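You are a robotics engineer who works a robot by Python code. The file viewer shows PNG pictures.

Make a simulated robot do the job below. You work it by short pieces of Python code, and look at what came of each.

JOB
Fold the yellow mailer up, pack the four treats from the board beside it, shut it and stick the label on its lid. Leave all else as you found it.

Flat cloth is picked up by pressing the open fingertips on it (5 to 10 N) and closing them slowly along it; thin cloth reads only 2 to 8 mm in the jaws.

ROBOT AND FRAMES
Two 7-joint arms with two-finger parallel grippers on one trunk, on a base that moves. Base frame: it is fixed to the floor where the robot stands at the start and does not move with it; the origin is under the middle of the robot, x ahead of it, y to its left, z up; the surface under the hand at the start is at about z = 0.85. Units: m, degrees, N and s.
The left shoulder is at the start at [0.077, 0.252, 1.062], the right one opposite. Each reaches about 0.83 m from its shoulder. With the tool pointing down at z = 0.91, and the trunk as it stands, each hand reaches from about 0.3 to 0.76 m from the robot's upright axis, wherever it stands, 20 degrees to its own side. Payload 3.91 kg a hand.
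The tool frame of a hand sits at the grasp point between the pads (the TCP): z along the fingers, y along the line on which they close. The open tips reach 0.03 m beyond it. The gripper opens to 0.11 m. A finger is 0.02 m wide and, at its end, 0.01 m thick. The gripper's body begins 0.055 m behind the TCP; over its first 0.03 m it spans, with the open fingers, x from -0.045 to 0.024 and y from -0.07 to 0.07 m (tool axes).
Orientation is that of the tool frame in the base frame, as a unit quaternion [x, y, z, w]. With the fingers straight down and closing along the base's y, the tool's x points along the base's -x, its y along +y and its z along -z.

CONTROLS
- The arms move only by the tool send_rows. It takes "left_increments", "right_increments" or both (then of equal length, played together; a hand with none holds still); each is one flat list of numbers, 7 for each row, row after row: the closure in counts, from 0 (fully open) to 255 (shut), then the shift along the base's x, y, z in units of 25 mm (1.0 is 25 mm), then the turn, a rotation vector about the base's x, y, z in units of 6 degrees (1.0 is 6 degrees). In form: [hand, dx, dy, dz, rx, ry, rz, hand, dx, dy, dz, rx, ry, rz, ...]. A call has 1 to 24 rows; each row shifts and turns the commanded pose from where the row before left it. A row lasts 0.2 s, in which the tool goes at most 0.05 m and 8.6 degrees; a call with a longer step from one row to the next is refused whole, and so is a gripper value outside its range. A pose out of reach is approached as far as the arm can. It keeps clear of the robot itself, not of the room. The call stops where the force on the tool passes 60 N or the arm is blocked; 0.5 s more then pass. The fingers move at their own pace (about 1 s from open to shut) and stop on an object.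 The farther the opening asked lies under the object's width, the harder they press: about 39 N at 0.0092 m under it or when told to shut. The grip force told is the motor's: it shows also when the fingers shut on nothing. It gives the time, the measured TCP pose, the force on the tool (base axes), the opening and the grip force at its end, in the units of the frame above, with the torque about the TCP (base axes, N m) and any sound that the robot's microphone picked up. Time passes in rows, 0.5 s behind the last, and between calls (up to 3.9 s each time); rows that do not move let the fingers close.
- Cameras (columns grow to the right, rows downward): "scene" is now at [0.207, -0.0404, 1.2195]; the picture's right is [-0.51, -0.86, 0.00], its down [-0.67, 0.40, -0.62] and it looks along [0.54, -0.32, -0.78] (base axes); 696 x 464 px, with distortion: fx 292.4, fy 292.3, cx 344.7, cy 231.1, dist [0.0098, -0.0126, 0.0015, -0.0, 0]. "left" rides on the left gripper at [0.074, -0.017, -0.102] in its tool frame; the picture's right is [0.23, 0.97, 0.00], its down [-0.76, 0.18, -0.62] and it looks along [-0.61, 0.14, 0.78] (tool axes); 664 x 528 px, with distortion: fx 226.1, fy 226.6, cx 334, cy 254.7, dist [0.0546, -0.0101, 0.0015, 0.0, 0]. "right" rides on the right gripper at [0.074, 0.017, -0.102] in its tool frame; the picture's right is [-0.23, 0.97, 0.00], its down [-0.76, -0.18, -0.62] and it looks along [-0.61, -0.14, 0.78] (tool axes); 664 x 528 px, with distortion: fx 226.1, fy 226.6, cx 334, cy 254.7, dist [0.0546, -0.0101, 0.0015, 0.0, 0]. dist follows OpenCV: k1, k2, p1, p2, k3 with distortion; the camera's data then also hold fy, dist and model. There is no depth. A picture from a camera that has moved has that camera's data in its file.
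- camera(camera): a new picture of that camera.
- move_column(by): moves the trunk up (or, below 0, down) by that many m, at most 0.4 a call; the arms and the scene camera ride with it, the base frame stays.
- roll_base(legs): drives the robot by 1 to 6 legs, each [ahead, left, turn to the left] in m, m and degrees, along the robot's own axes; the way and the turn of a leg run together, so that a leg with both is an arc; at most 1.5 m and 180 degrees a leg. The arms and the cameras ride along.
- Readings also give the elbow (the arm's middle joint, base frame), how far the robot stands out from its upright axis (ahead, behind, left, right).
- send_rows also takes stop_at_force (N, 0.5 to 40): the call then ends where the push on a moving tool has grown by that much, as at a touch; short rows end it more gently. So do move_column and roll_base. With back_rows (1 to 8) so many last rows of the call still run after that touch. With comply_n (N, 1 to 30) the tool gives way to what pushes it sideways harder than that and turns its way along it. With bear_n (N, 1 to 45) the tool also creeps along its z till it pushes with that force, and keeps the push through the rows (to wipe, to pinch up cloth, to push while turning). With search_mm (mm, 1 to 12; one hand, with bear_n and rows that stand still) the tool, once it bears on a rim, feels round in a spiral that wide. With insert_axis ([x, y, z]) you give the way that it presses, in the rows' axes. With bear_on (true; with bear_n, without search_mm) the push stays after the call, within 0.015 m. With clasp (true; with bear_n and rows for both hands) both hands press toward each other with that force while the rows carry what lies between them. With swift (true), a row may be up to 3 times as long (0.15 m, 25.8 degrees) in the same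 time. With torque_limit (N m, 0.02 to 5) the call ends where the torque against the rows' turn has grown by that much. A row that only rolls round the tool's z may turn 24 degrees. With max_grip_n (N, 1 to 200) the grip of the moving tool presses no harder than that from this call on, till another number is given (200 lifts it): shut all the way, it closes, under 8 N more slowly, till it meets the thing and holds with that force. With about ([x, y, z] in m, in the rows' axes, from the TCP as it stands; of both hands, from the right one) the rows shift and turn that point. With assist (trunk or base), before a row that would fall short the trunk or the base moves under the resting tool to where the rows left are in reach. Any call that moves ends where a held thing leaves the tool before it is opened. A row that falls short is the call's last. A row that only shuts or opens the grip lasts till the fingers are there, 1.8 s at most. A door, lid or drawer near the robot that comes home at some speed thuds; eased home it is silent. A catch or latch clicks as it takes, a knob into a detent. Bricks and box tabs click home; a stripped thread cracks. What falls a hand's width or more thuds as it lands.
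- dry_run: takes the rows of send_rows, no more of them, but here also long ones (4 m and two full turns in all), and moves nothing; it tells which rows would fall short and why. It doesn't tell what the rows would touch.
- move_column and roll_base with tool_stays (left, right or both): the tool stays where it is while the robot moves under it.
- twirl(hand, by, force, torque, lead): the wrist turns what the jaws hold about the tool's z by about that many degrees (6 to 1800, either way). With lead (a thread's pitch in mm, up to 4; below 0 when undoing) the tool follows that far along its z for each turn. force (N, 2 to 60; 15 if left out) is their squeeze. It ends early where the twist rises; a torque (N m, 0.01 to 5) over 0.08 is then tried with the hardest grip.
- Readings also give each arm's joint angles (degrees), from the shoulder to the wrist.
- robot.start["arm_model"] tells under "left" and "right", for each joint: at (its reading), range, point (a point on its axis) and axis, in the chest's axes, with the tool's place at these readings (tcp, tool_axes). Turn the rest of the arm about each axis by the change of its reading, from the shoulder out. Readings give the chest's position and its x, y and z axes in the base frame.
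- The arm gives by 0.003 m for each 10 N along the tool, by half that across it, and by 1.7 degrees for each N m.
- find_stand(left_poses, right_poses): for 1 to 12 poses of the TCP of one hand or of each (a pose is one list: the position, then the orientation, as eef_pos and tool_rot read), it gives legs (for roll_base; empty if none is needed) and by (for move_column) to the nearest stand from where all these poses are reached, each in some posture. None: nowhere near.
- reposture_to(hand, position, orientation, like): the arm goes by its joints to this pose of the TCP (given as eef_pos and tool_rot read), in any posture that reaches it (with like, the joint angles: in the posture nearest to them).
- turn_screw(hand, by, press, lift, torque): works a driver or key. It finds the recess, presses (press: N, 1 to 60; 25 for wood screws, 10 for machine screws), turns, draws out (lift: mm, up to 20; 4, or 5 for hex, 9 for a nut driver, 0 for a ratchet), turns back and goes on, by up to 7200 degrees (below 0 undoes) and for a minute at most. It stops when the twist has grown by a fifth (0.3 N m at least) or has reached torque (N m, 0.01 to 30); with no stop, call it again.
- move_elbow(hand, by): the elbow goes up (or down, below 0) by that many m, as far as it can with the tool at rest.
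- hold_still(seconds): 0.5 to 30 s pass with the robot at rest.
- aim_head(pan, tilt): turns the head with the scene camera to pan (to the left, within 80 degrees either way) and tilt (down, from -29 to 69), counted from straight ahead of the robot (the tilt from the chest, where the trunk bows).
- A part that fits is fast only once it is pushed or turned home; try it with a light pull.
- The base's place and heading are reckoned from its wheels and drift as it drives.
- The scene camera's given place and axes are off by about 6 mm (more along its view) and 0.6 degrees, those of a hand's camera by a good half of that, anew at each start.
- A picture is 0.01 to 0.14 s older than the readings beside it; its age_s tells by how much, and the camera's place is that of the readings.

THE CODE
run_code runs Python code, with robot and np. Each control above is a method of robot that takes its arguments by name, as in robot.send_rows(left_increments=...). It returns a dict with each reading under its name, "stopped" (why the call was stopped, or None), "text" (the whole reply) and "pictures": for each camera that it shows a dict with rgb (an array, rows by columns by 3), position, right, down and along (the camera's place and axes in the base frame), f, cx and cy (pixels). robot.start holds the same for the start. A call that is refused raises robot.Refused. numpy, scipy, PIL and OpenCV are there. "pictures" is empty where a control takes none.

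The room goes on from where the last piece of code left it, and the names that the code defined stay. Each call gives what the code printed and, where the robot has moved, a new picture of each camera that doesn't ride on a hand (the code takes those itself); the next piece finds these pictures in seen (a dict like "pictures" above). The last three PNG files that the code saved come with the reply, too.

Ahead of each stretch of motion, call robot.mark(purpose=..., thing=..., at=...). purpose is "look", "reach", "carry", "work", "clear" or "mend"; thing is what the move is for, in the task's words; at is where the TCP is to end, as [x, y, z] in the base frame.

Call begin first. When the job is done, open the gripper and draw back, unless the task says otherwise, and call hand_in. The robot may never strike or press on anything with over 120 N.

Request:
begin()

```text
The code runs in /workdir/runs/start0.
time_s: 0.0
left_eef_pos: [0.429, 0.0583, 1.0515]
left_tool_rot: [0.0, 1.0, 0.0, 0.0]
left_ft_force: [0.3, 0.8, -0.3]
left_ft_torque: [0.0, -0.01, 0.02]
left_grip_width: 0.1099
left_grasp_force: 0.1
left_joint angles: [127.5, 18.8, -64.1, 104.6, -77.2, 115.2, -90.2]
left_elbow: [0.3979, 0.3335, 1.1067]
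right_eef_pos: [0.382, -0.3365, 1.092]
right_tool_rot: [0.001, 1.0, 0.001, 0.001]
right_ft_force: [-0.7, -0.2, 0.4]
right_ft_torque: [0.06, -0.02, -0.03]
right_grip_width: 0.1098
right_grasp_force: 0.1
right_joint angles: [23.6, 124.5, 32.3, 117.4, 129.6, -90.9, 40.3]
right_elbow: [0.1311, -0.517, 1.2591]
trunk travel left (down, up): [-0.325, 0.189]
robot x, y, heading: [0.0022, 0.001, 0.2]
stands out: [0.485, 0.311, 0.401, 0.598]
chest position: [0.061, -0.0006, 1.0737]
chest axes: [[0.8457, 0.0, -0.5337], [0.0, 1.0, 0.0], [0.5337, 0.0, 0.8457]]
head pan, tilt: [-30.6, 51.4]
at 0 s; pictures: scene
```

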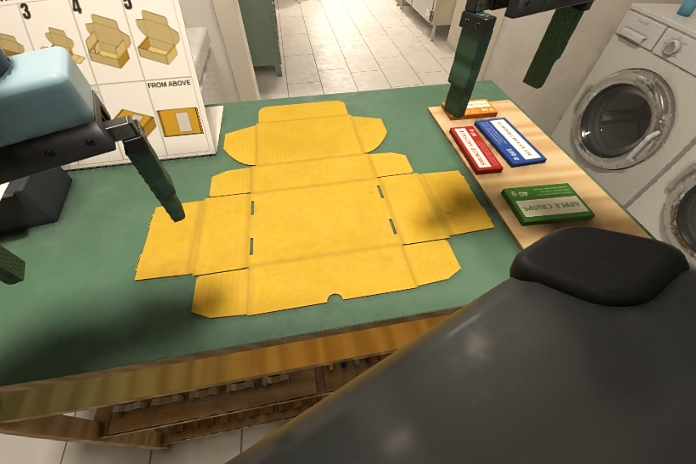

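```python
import numpy as np, cv2, json
from PIL import Image
print(robot.start.keys())
print(robot.start['text'] if 'text' in robot.start else '')
print(json.dumps(robot.start['arm_model'], default=lambda o: np.array(o).tolist()))
def save(p, name, scale=2):
    im = Image.fromarray(p['rgb'])
    im = im.resize((im.width*scale, im.height*scale), Image.LANCZOS)
    im.save(name)
P={}
for c in ['scene','left','right']:
    r = robot.camera(camera=c)
    p = r['pictures'][c]
    P[c]=p
    print(c, {k:(np.round(v,4).tolist() if k!='rgb' and not isinstance(v,str) else None) for k,v in p.items()})
    save(p, c+'0.png')
```

```text
dict_keys(['stopped', 'text', 'time_s', 'left_eef_pos', 'left_tool_rot', 'left_ft_force', 'left_ft_torque', 'left_grip_width', 'left_grasp_force', 'left_joint angles', 'left_elbow', 'right_eef_pos', 'right_tool_rot', 'right_ft_force', 'right_ft_torque', 'right_grip_width', 'right_grasp_force', 'right_joint angles', 'right_elbow', 'trunk travel left (down, up)', 'robot x, y, heading', 'stands out', 'chest position', 'chest axes', 'head pan, tilt', 'pictures', 'arm_model'])
time_s: 0.0
left_eef_pos: [0.429, 0.0583, 1.0515]
left_tool_rot: [0.0, 1.0, 0.0, 0.0]
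left_ft_force: [0.3, 0.8, -0.3]
left_ft_torque: [0.0, -0.01, 0.02]
left_grip_width: 0.1099
left_grasp_force: 0.1
left_joint angles: [127.5, 18.8, -64.1, 104.6, -77.2, 115.2, -90.2]
left_elbow: [0.3979, 0.3335, 1.1067]
right_eef_pos: [0.382, -0.3365, 1.092]
right_tool_rot: [0.001, 1.0, 0.001, 0.001]
right_ft_force: [-0.7, -0.2, 0.4]
right_ft_torque: [0.06, -0.02, -0.03]
right_grip_width: 0.1098
right_grasp_force: 0.1
right_joint angles: [23.6, 124.5, 32.3, 117.4, 129.6, -90.9, 40.3]
right_elbow: [0.1311, -0.517, 1.2591]
trunk travel left (down, up): [-0.325, 0.189]
robot x, y, heading: [0.0022, 0.001, 0.2]
stands out: [0.485, 0.311, 0.401, 0.598]
chest position: [0.061, -0.0006, 1.0737]
chest axes: [[0.8457, 0.0, -0.5337], [0.0, 1.0, 0.0], [0.5337, 0.0, 0.8457]]
head pan, tilt: [-30.6, 51.4]
{"left": {"at": [127.51, 18.76, -64.06, 104.62, -77.24, 115.16, -90.16], "range": [[-66.0, 170.0], [-23.0, 147.0], [-147.0, 147.0], [2.0, 144.0], [-164.0, 164.0], [-115.0, 115.0], [-172.0, 172.0]], "point": [[0.02, 0.182, 0.0], [0.02, 0.252, 0.0], [0.095, 0.2841, 0.0576], [0.2688, 0.3335, 0.2076], [0.2682, 0.2474, 0.2637], [0.2212, 0.0583, 0.339], [0.2506, 0.0583, 0.2926]], "axis": [[0.0, -1.0, 0.0], [-0.6089, 0.0, 0.7932], [-0.7511, -0.3216, -0.5766], [0.6592, -0.4141, -0.6277], [0.2253, 0.9051, -0.3606], [0.8453, 0.0024, 0.5342], [-0.5342, 0.0, 0.8453]], "slides": [false, false, false, false, false, false, false], "tcp": [0.3227, 0.0583, 0.1784], "tool_axes": [[-0.8453, 0.0004, -0.5342], [0.0003, 1.0, 0.0002], [0.5342, 0.0, -0.8453]]}, "right": {"at": [23.57, 124.49, 32.27, 117.38, 129.64, -90.86, 40.34], "range": [[-66.0, 170.0], [-23.0, 147.0], [-147.0, 147.0], [2.0, 144.0], [-164.0, 164.0], [-115.0, 115.0], [-172.0, 172.0]], "point": [[0.02, -0.182, 0.0], [0.02, -0.252, 0.0], [-0.0026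, -0.3343, 0.0518], [-0.0374, -0.5172, 0.195], [0.0274, -0.4714, 0.2603], [0.1602, -0.3361, 0.348], [0.1896, -0.3361, 0.3015]], "axis": [[0.0, -1.0, 0.0], [-0.9166, 0.0, -0.3999], [-0.2265, -0.8242, 0.5191], [-0.768, 0.4789, 0.4252], [0.6361, 0.6475, 0.4197], [0.5472, -0.762, 0.3462], [0.5345, -0.0002, -0.8452]], "slides": [false, false, false, false, false, false, false], "tcp": [0.2618, -0.3361, 0.1874], "tool_axes": [[-0.8452, -0.0002, -0.5345], [-0.0001, 1.0, -0.0003], [0.5345, -0.0002, -0.8452]]}}
scene {'position': [0.207, -0.0404, 1.2195], 'right': [-0.5091, -0.8607, 0.0], 'down': [-0.6724, 0.3978, -0.6242], 'along': [0.5372, -0.3178, -0.7813], 'f': 292.4, 'cx': 344.7, 'cy': 231.1, 'fy': 292.3, 'dist': [0.0098, -0.0126, 0.0015, -0.0, 0.0], 'model': None, 'age_s': 0.034, 'rgb': None}
left {'position': [0.3529, 0.041, 1.1541], 'right': [-0.2265, 0.974, -0.0005], 'down': [0.7612, 0.1774, 0.6237], 'along': [0.6076, 0.1408, -0.7816], 'f': 226.1, 'cx': 334.0, 'cy': 254.7, 'fy': 226.6, 'dist': [0.0546, -0.0101, 0.0015, 0.0, 0.0], 'model': None, 'age_s': 0.032, 'rgb': None}
right {'position': [0.3062, -0.3192, 1.194], 'right': [0.2243, 0.9745, 0.0017], 'down': [0.7619, -0.1765, 0.6231], 'along': [0.6075, -0.1385, -0.7821], 'f': 226.1, 'cx': 334.0, 'cy': 254.7, 'fy': 226.6, 'dist': [0.0546, -0.0101, 0.0015, 0.0, 0.0], 'model': None, 'age_s': 0.043, 'rgb': None}
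at 0 s; pictures: scene0.png, left0.png, right0.png
```

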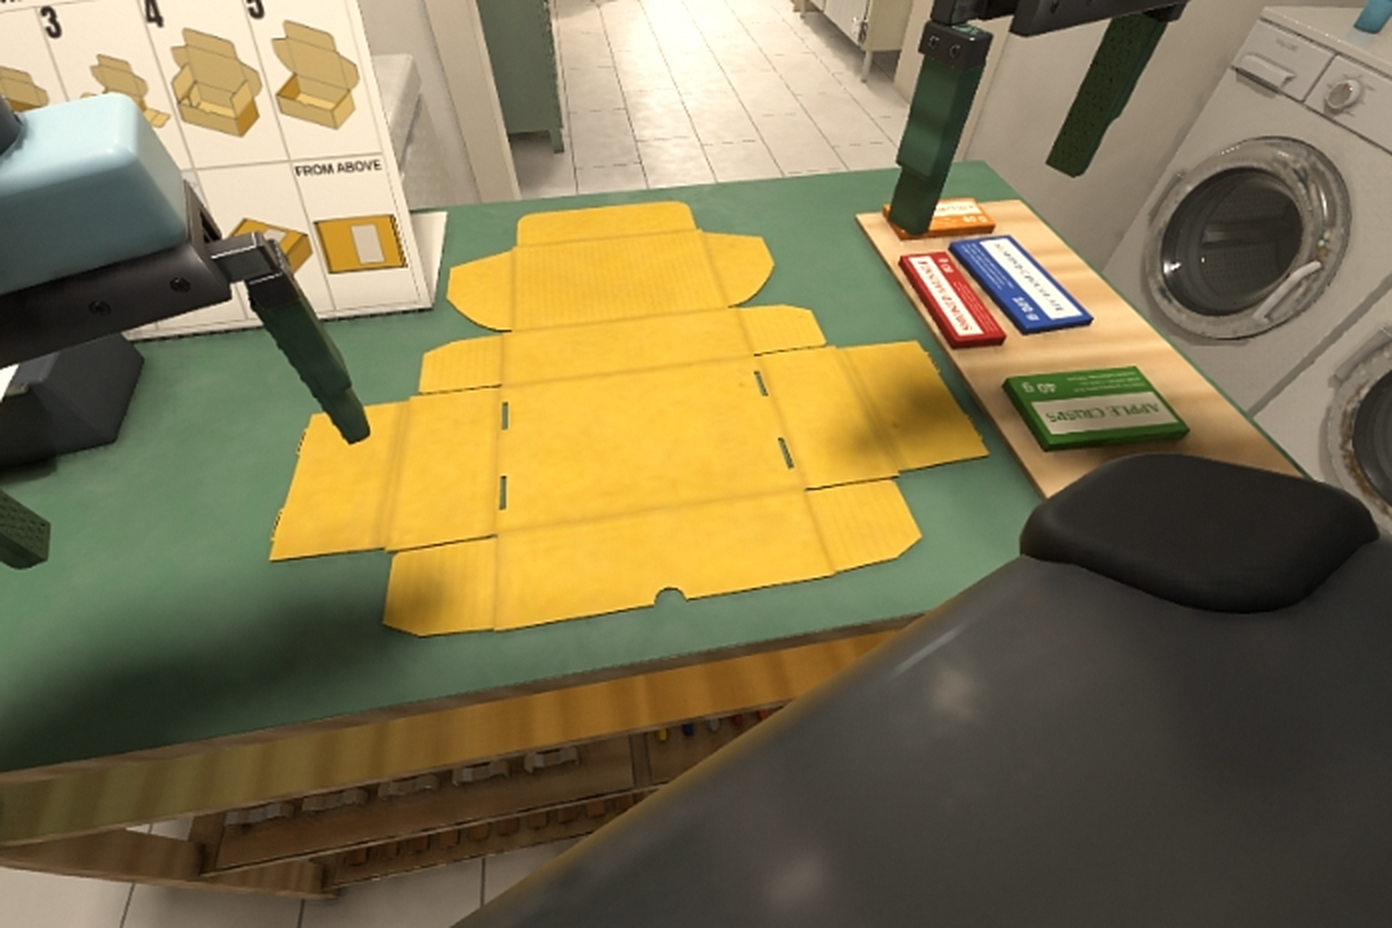

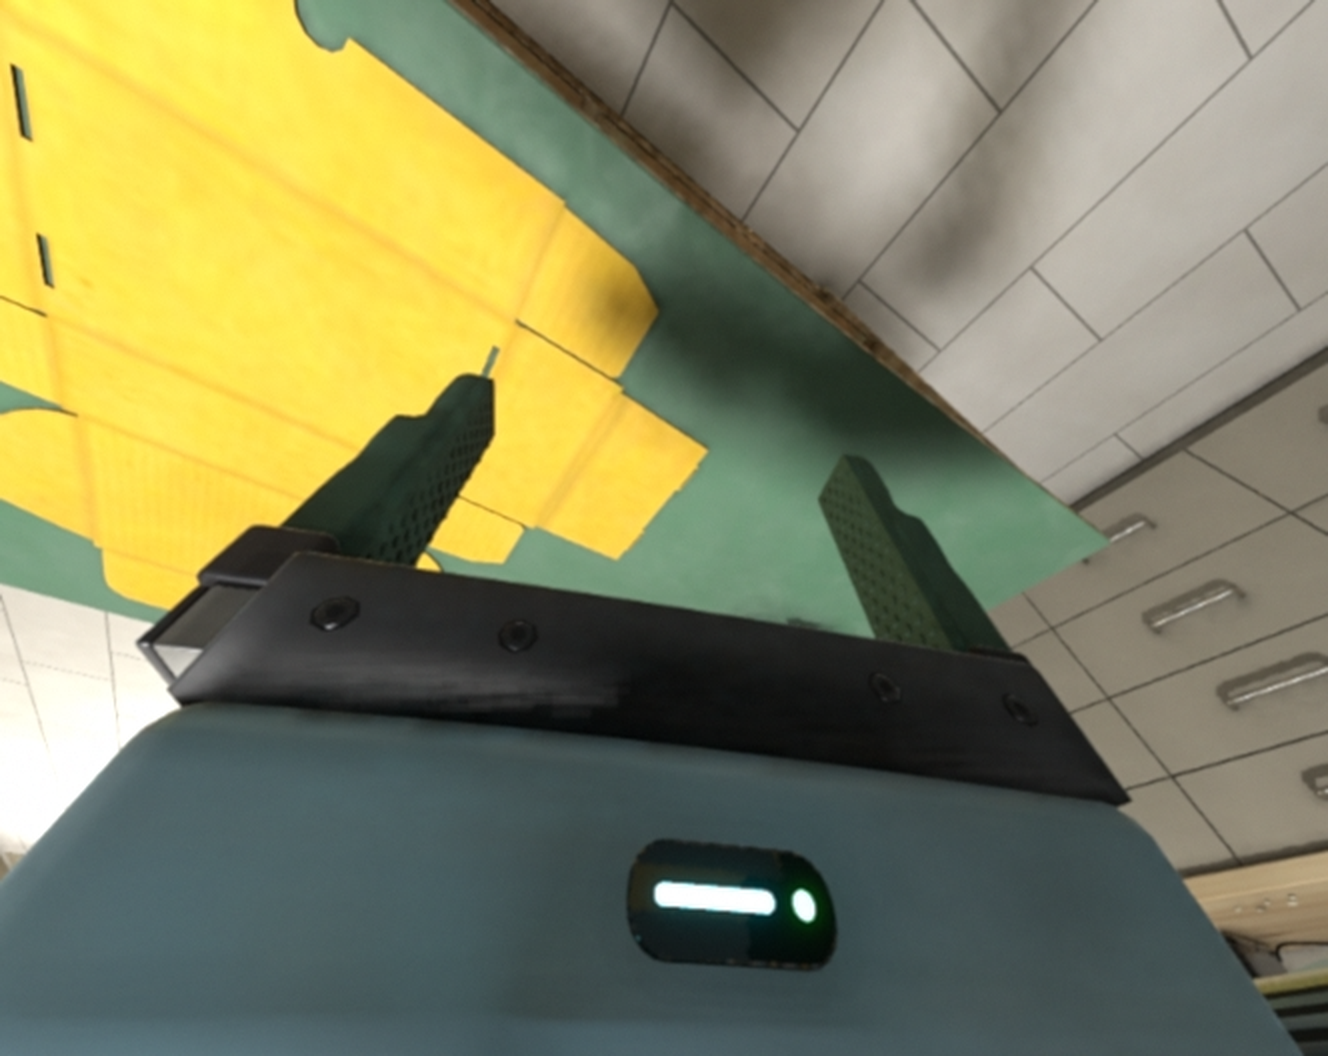

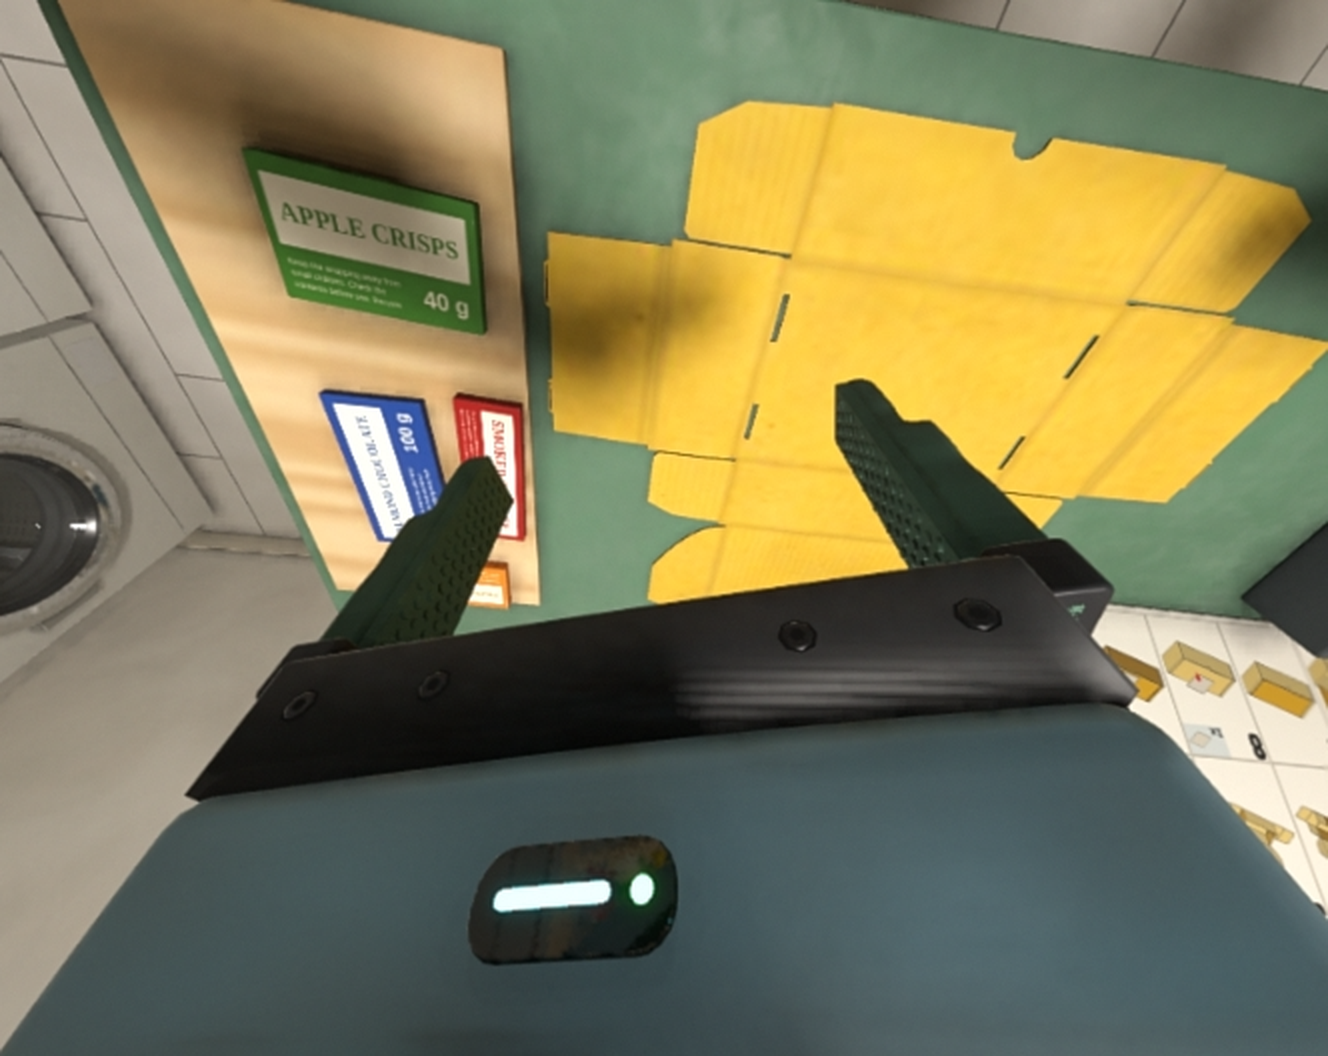

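```python
from scipy.spatial.transform import Rotation as Rot
def KD(p):
    K=np.array([[p['f'],0,p['cx']],[0,p.get('fy',p['f']),p['cy']],[0,0,1.]])
    return K, np.array(p.get('dist',[0,0,0,0,0]),float)
def Rc(p): return np.array([p['right'],p['down'],p['along']],float)
def proj(p,X):
    X=np.atleast_2d(np.array(X,float))
    Xc=(X-np.array(p['position']))@Rc(p).T
    K,D=KD(p)
    x=Xc[:,0]/Xc[:,2]; y=Xc[:,1]/Xc[:,2]
    r2=x*x+y*y
    rad=1+D[0]*r2+D[1]*r2**2+D[4]*r2**3
    xd=x*rad+2*D[2]*x*y+D[3]*(r2+2*x*x)
    yd=y*rad+D[2]*(r2+2*y*y)+2*D[3]*x*y
    uv=np.stack([K[0,0]*xd+K[0,2],K[1,1]*yd+K[1,2]],1)
    uv[(Xc[:,2]<=0.005)|(r2>4.5)]=-1e4
    return uv
def ray(p,uv):
    K,D=KD(p)
    n=cv2.undistortPointsIter(np.array(uv,float).reshape(-1,1,2),K,D,None,None,(3,50,1e-9)).reshape(-1,2)
    d=np.c_[n,np.ones(len(n))]@Rc(p)
    return d/np.linalg.norm(d,axis=1,keepdims=True)
def onz(p,uv,z):
    d=ray(p,uv); o=np.array(p['position'])
    return o+d*((z-o[2])/d[:,2])[:,None]
def tri(obs):
    A=np.zeros((3,3));b=np.zeros(3)
    for p,uv in obs:
        d=ray(p,[uv])[0];M=np.eye(3)-np.outer(d,d);A+=M;b+=M@np.array(p['position'])
    X=np.linalg.solve(A,b)
    res=[np.linalg.norm(np.cross(X-np.array(p['position']),ray(p,[uv])[0])) for p,uv in obs]
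    return X,np.array(res)
def ortho(p,z,c=(0.45,-0.15),ang=0,size=(1.0,0.9),res=0.001,grid=0.05):
    # picture up = direction ang (deg from +x), picture right = up rotated by -90
    a=np.radians(ang); up=np.array([np.cos(a),np.sin(a)]); rt=np.array([np.sin(a),-np.cos(a)])
    W=int(size[0]/res);H=int(size[1]/res)
    jj,ii=np.meshgrid(np.arange(W),np.arange(H))
    xy=np.array(c)+(jj[...,None]-W/2)*res*rt+(H/2-ii[...,None])*res*up
    X=np.c_[xy.reshape(-1,2),np.full(W*H,z)]
    uv=proj(p,X).reshape(H,W,2).astype(np.float32)
    im=cv2.remap(p['rgb'],uv[...,0],uv[...,1],cv2.INTER_CUBIC)
    if grid:
        ov=im.copy()
        n=int(size[0]/2/grid)
        for k in range(-n,n+1):
            x=int(round(W/2+k*grid/res)); cv2.line(ov,(x,0),(x,H),(255,255,255),1); cv2.putText(im,'%d'%round(k*grid*1000),(x+2,12),0,0.4,(255,0,255),1)
        n=int(size[1]/2/grid)
        for k in range(-n,n+1):
            y=int(round(H/2-k*grid/res)); cv2.line(ov,(0,y),(W,y),(255,255,255),1); cv2.putText(im,'%d'%round(k*grid*1000),(2,y-2),0,0.4,(255,0,255),1)
        im=cv2.addWeighted(im,0.75,ov,0.25,0)
    return im
for name,s,r,l in [('notch',(670,590),(1031,157),(333,50)),('FRcorner',(835,574),(836,104),None),('FLcorner',(496,630),(1226,166),(565,203)),('baseFR',(806,490),(790,257),None),('baseFL',(497,535),(1130,303),(517,321)),('baseBR',(755,355),(735,460),(45,315)),('LflapF',(271,561),None,(708,451))]:
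    obs=[(P[c],(np.array(q)+0.5)/2-0.5) for c,q in (('scene',s),('right',r),('left',l)) if q is not None]
    print(name,*[np.round(v,4) for v in tri(obs)])
Image.fromarray(ortho(P['scene'],0.85,size=(1.1,1.0))).save('o1.png')
Image.fromarray(ortho(P['right'],0.85,size=(1.1,1.0))).save('o2.png')
```

```text
notch [ 0.3638 -0.1175  0.8561] [0.0052 0.001  0.0053]
FRcorner [ 0.3173 -0.2252  0.8567] [0.004 0.004]
FLcorner [ 0.3953 -0.0097  0.8572] [0.0051 0.0021 0.0048]
baseFR [ 0.385  -0.2526  0.8549] [0.004 0.004]
baseFL [ 0.4633 -0.0338  0.8578] [0.0047 0.0016 0.0051]
baseBR [ 0.5301 -0.3073  0.8543] [0.0067 0.0026 0.005 ]
LflapF [0.5134 0.1043 0.8737] [0.0031 0.0031]
at 0 s; pictures: o1.png, o2.png
```

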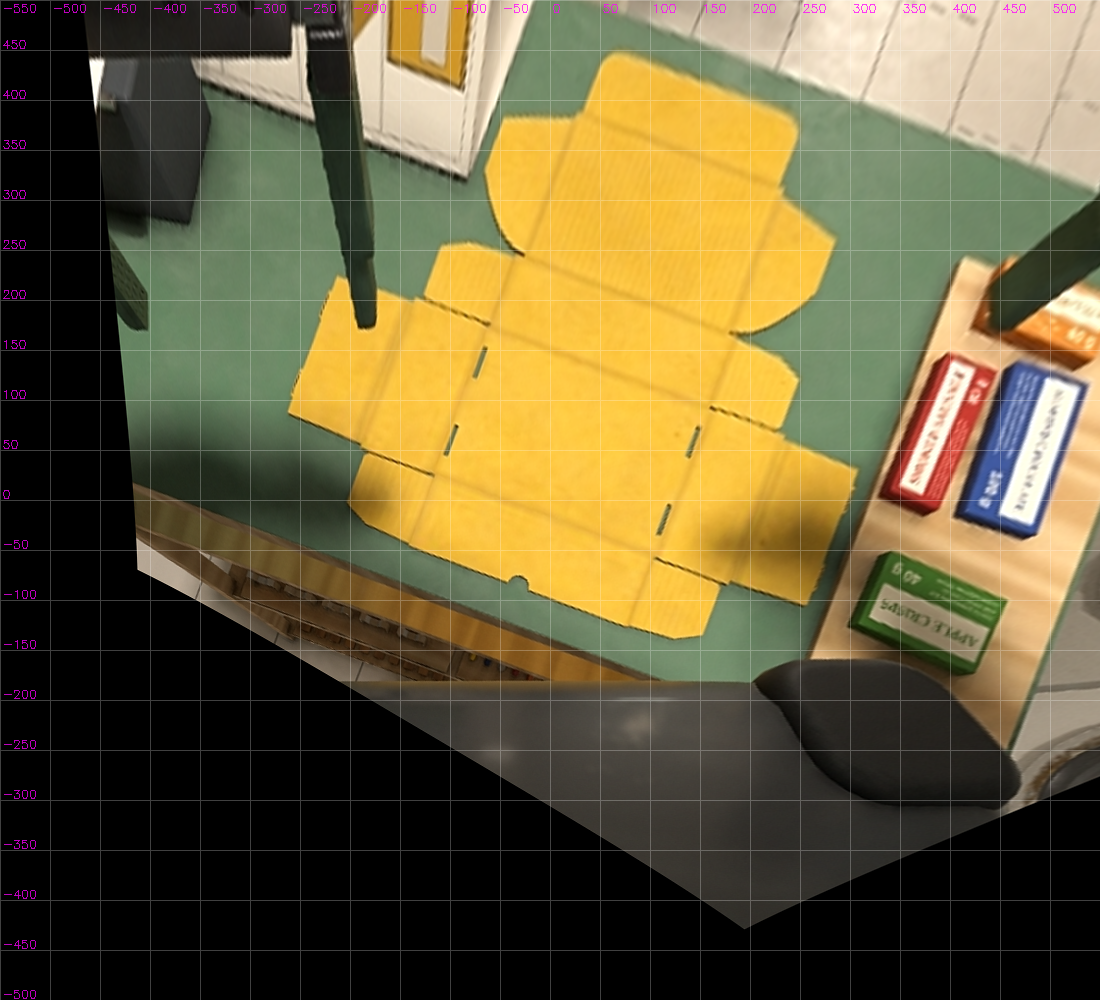

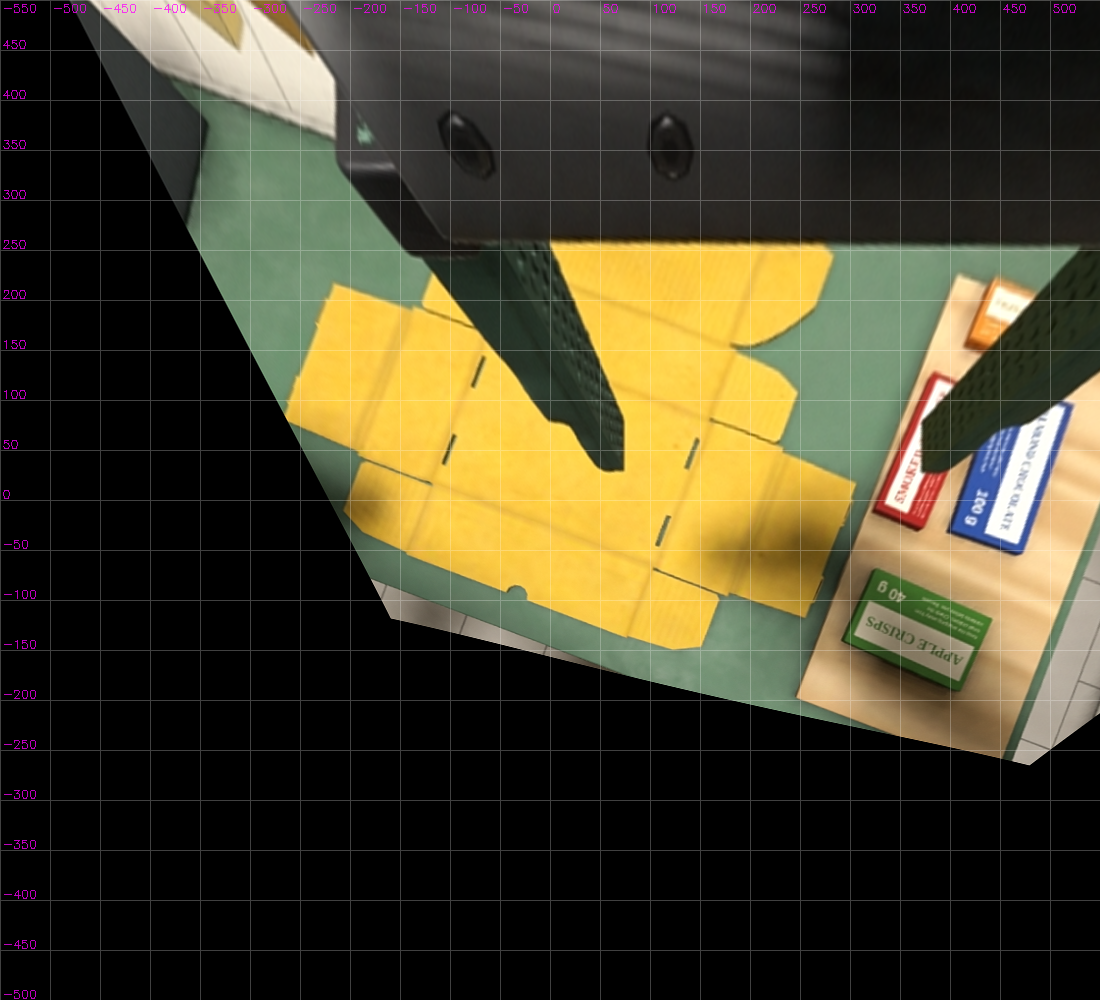

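```python
robot.mark(purpose='look', thing='instruction card and label', at=[0.429,0.0583,1.0515])
r=robot.aim_head(pan=8, tilt=35)
print(r['text'])
p=robot.camera(camera='scene')['pictures']['scene']; P['card']=p
print({k:(np.round(v,4).tolist() if k!='rgb' and not isinstance(v,str) else None) for k,v in p.items()})
save(p,'card.png')
```

```text
time_s: 1.4
left_eef_pos: [0.429, 0.0583, 1.0515]
left_tool_rot: [0.0, 1.0, 0.0, 0.0]
left_ft_force: [0.0, 0.6, 0.9]
left_ft_torque: [0.01, -0.02, 0.0]
left_grip_width: 0.1099
left_grasp_force: 0.1
left_joint angles: [127.5, 18.8, -64.1, 104.6, -77.2, 115.2, -90.2]
left_elbow: [0.3979, 0.3335, 1.1067]
right_eef_pos: [0.382, -0.3365, 1.092]
right_tool_rot: [0.001, 1.0, 0.001, 0.001]
right_ft_force: [0.2, 0.4, -0.3]
right_ft_torque: [0.01, 0.03, -0.02]
right_grip_width: 0.1098
right_grasp_force: 0.1
right_joint angles: [23.6, 124.5, 32.3, 117.4, 129.6, -90.9, 40.3]
right_elbow: [0.1311, -0.517, 1.2591]
trunk travel left (down, up): [-0.325, 0.189]
robot x, y, heading: [0.0022, 0.001, 0.2]
stands out: [0.485, 0.311, 0.401, 0.598]
chest position: [0.061, -0.0006, 1.0737]
chest axes: [[0.8457, 0.0, -0.5337], [0.0, 1.0, 0.0], [0.5337, 0.0, 0.8457]]
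head pan, tilt: [8.1, 35.0]
{'position': [0.2307, 0.013, 1.2444], 'right': [0.1406, -0.9901, 0.0], 'down': [-0.5672, -0.0805, -0.8196], 'along': [0.8115, 0.1152, -0.5729], 'f': 292.4, 'cx': 344.7, 'cy': 231.1, 'fy': 292.3, 'dist': [0.0098, -0.0126, 0.0015, -0.0, 0.0], 'model': None, 'age_s': 0.046, 'rgb': None}
at 1 s; pictures: scene, card.png
```

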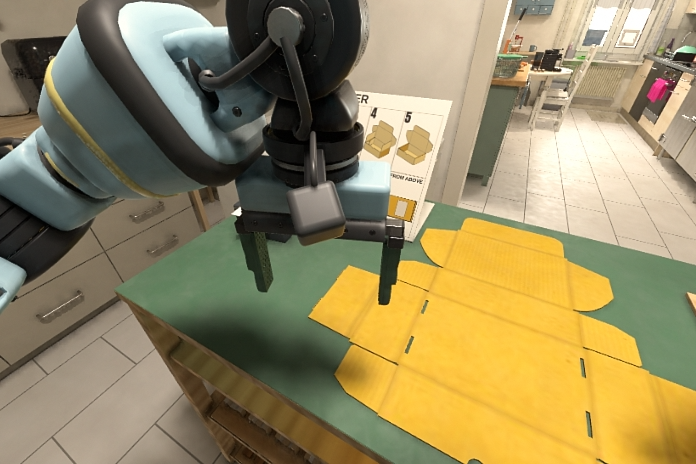

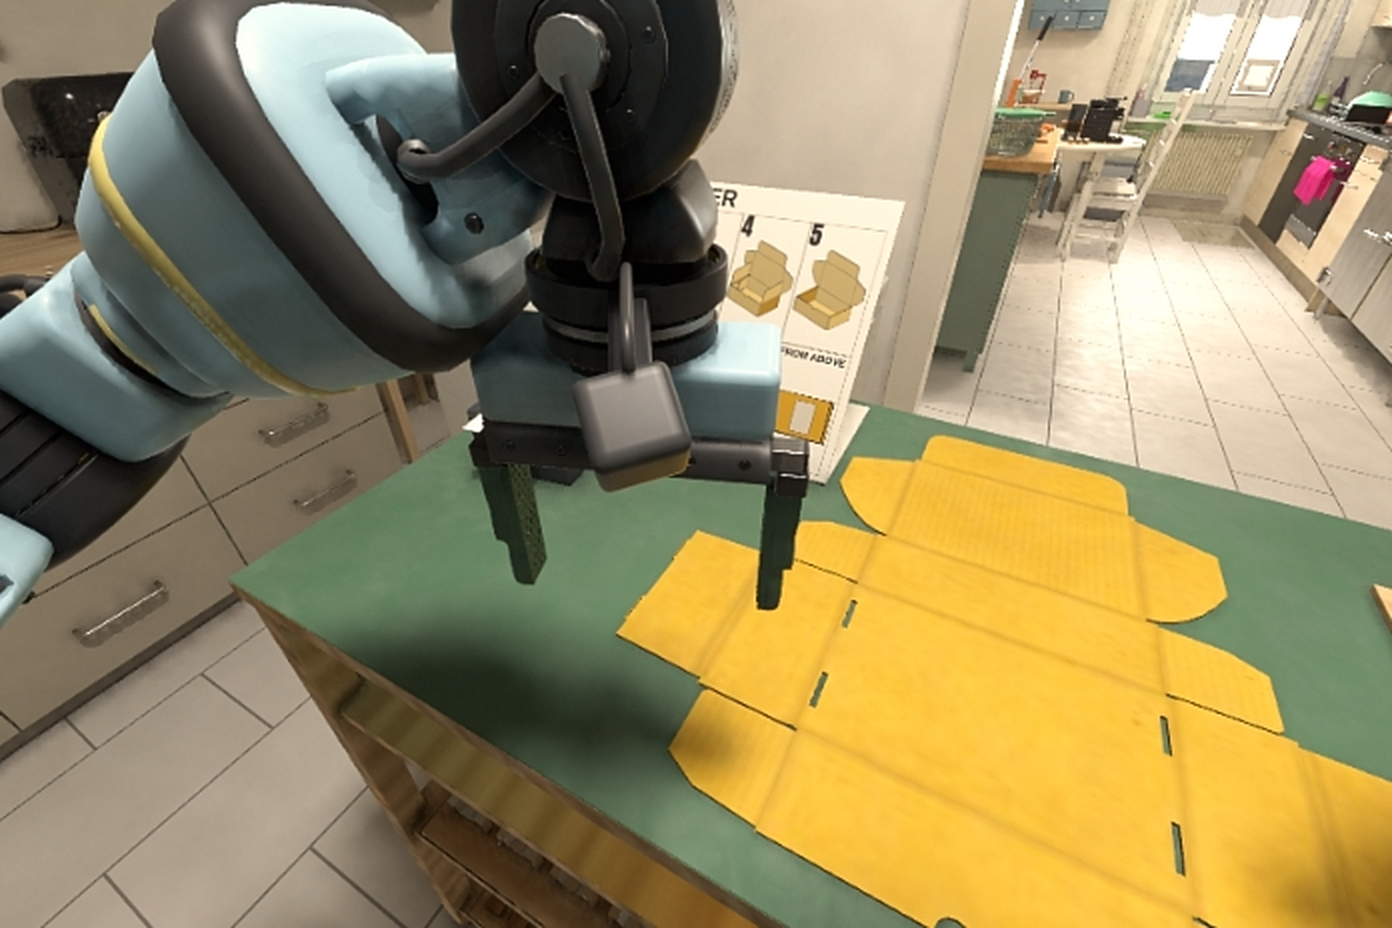

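```python
def crop(p,box,scale,name=None,ticks=10,rot=False):
    x0,y0,x1,y1=box
    im=cv2.resize(p['rgb'][y0:y1,x0:x1],None,fx=scale,fy=scale,interpolation=cv2.INTER_CUBIC)
    if rot: im=im[::-1,::-1].copy()
    elif ticks:
        for x in range((x0//ticks+1)*ticks,x1,ticks):
            X=int((x-x0+0.5)*scale); cv2.line(im,(X,0),(X,6),(255,0,255),1)
            if x%(2*ticks)==0: cv2.putText(im,str(x),(X-12,18),0,0.4,(255,0,255),1)
        for y in range((y0//ticks+1)*ticks,y1,ticks):
            Y=int((y-y0+0.5)*scale); cv2.line(im,(0,Y),(6,Y),(255,0,255),1)
            if y%(2*ticks)==0: cv2.putText(im,str(y),(8,Y+4),0,0.4,(255,0,255),1)
    if name: Image.fromarray(im).save(name)
    return im
crop(P['scene'],(0,0,240,240),5,'c1.png',ticks=0)
crop(P['scene'],(120,90,510,330),4,'c2.png')
crop(P['right'],(520,290,664,440),7,'c3.png',rot=True)
```

```text
at 1 s; pictures: c1.png, c2.png, c3.png
```

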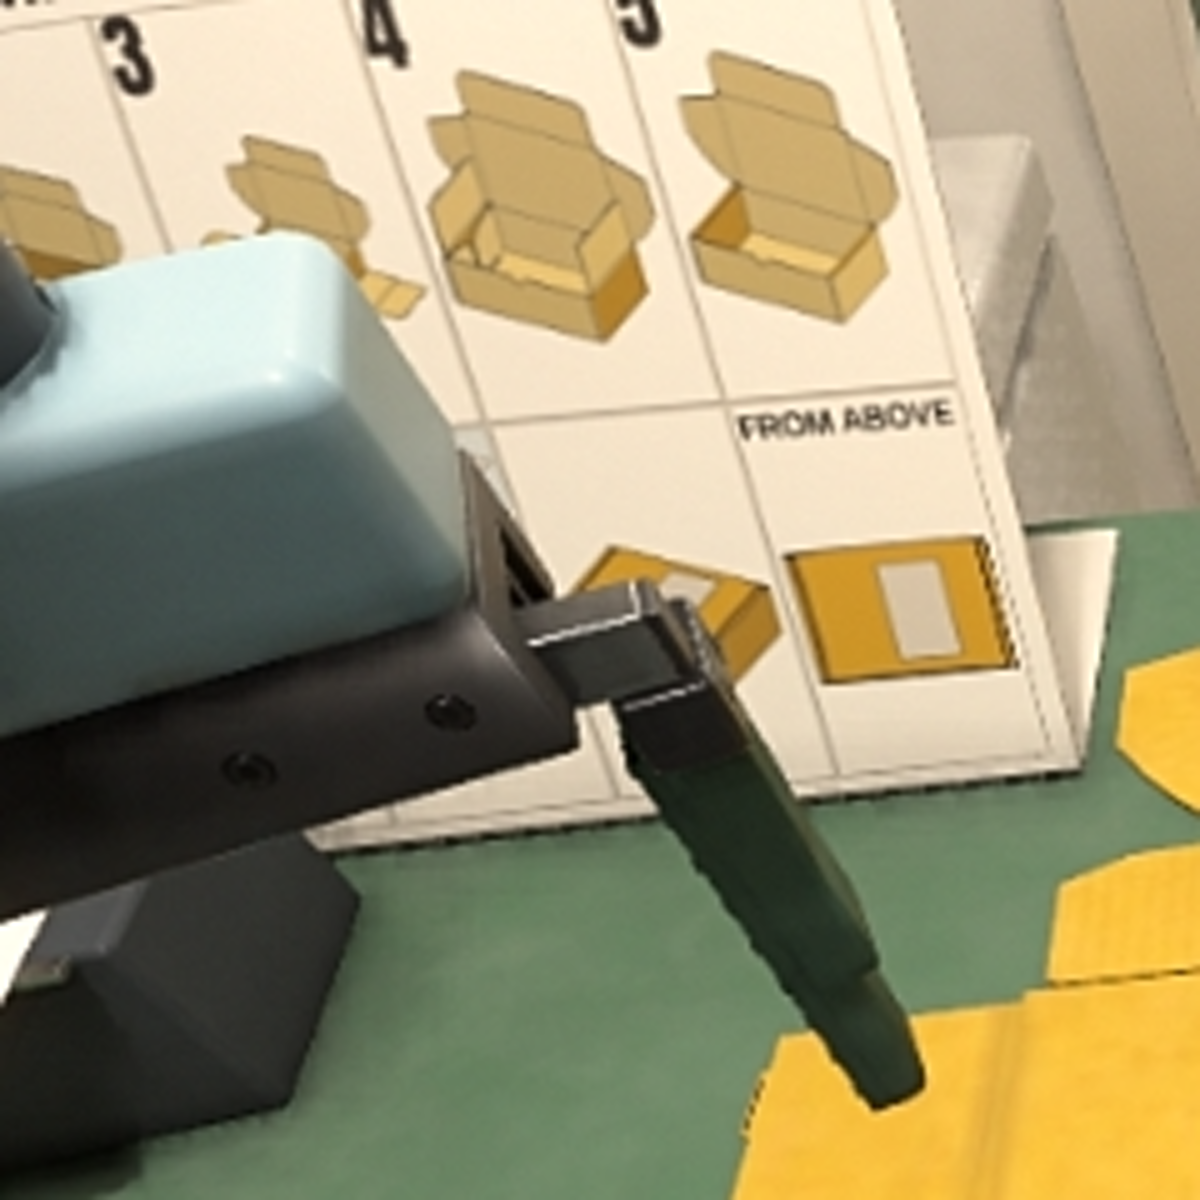

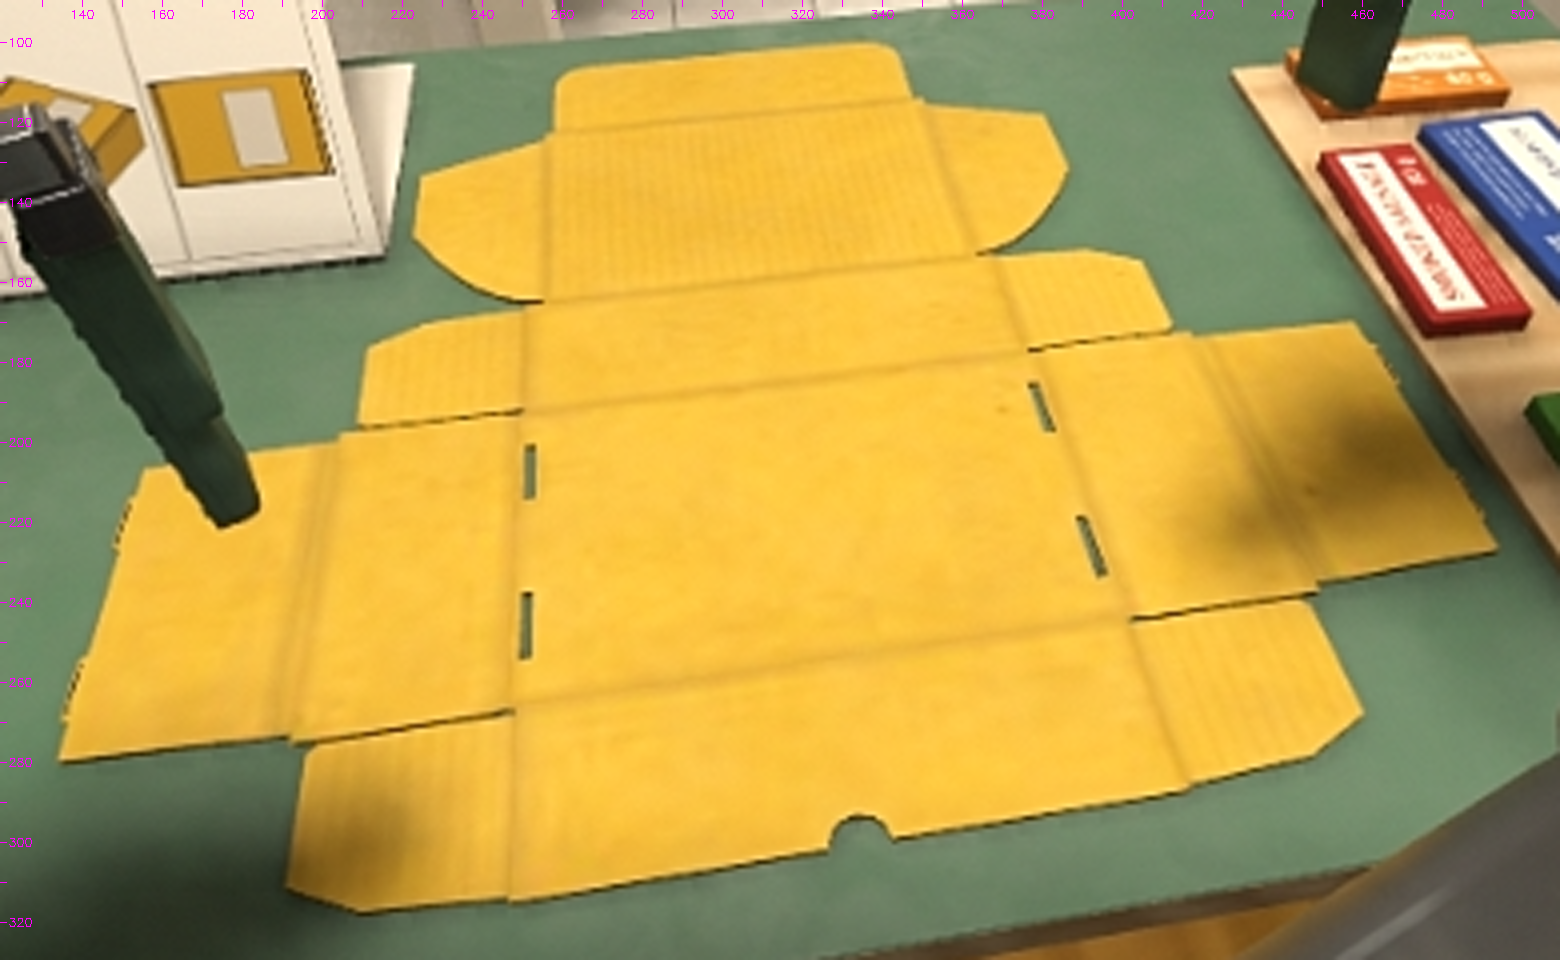

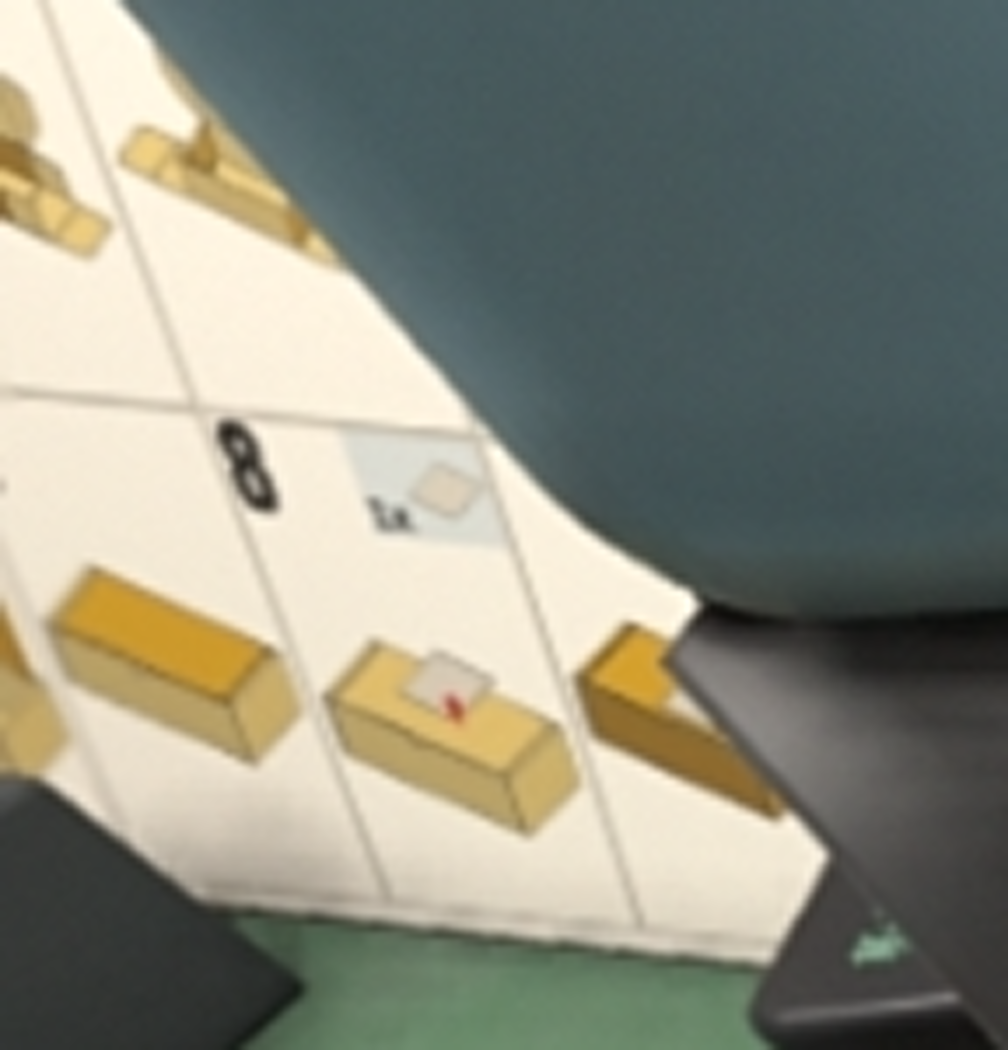

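```python
crop(P['card'],(296,204,696,464),4,'c1.png')
crop(P['left'],(0,0,370,320),4,'c2.png')
crop(P['right'],(264,40,664,310),4,'c3.png')
```

```text
at 1 s; pictures: c1.png, c2.png, c3.png
```

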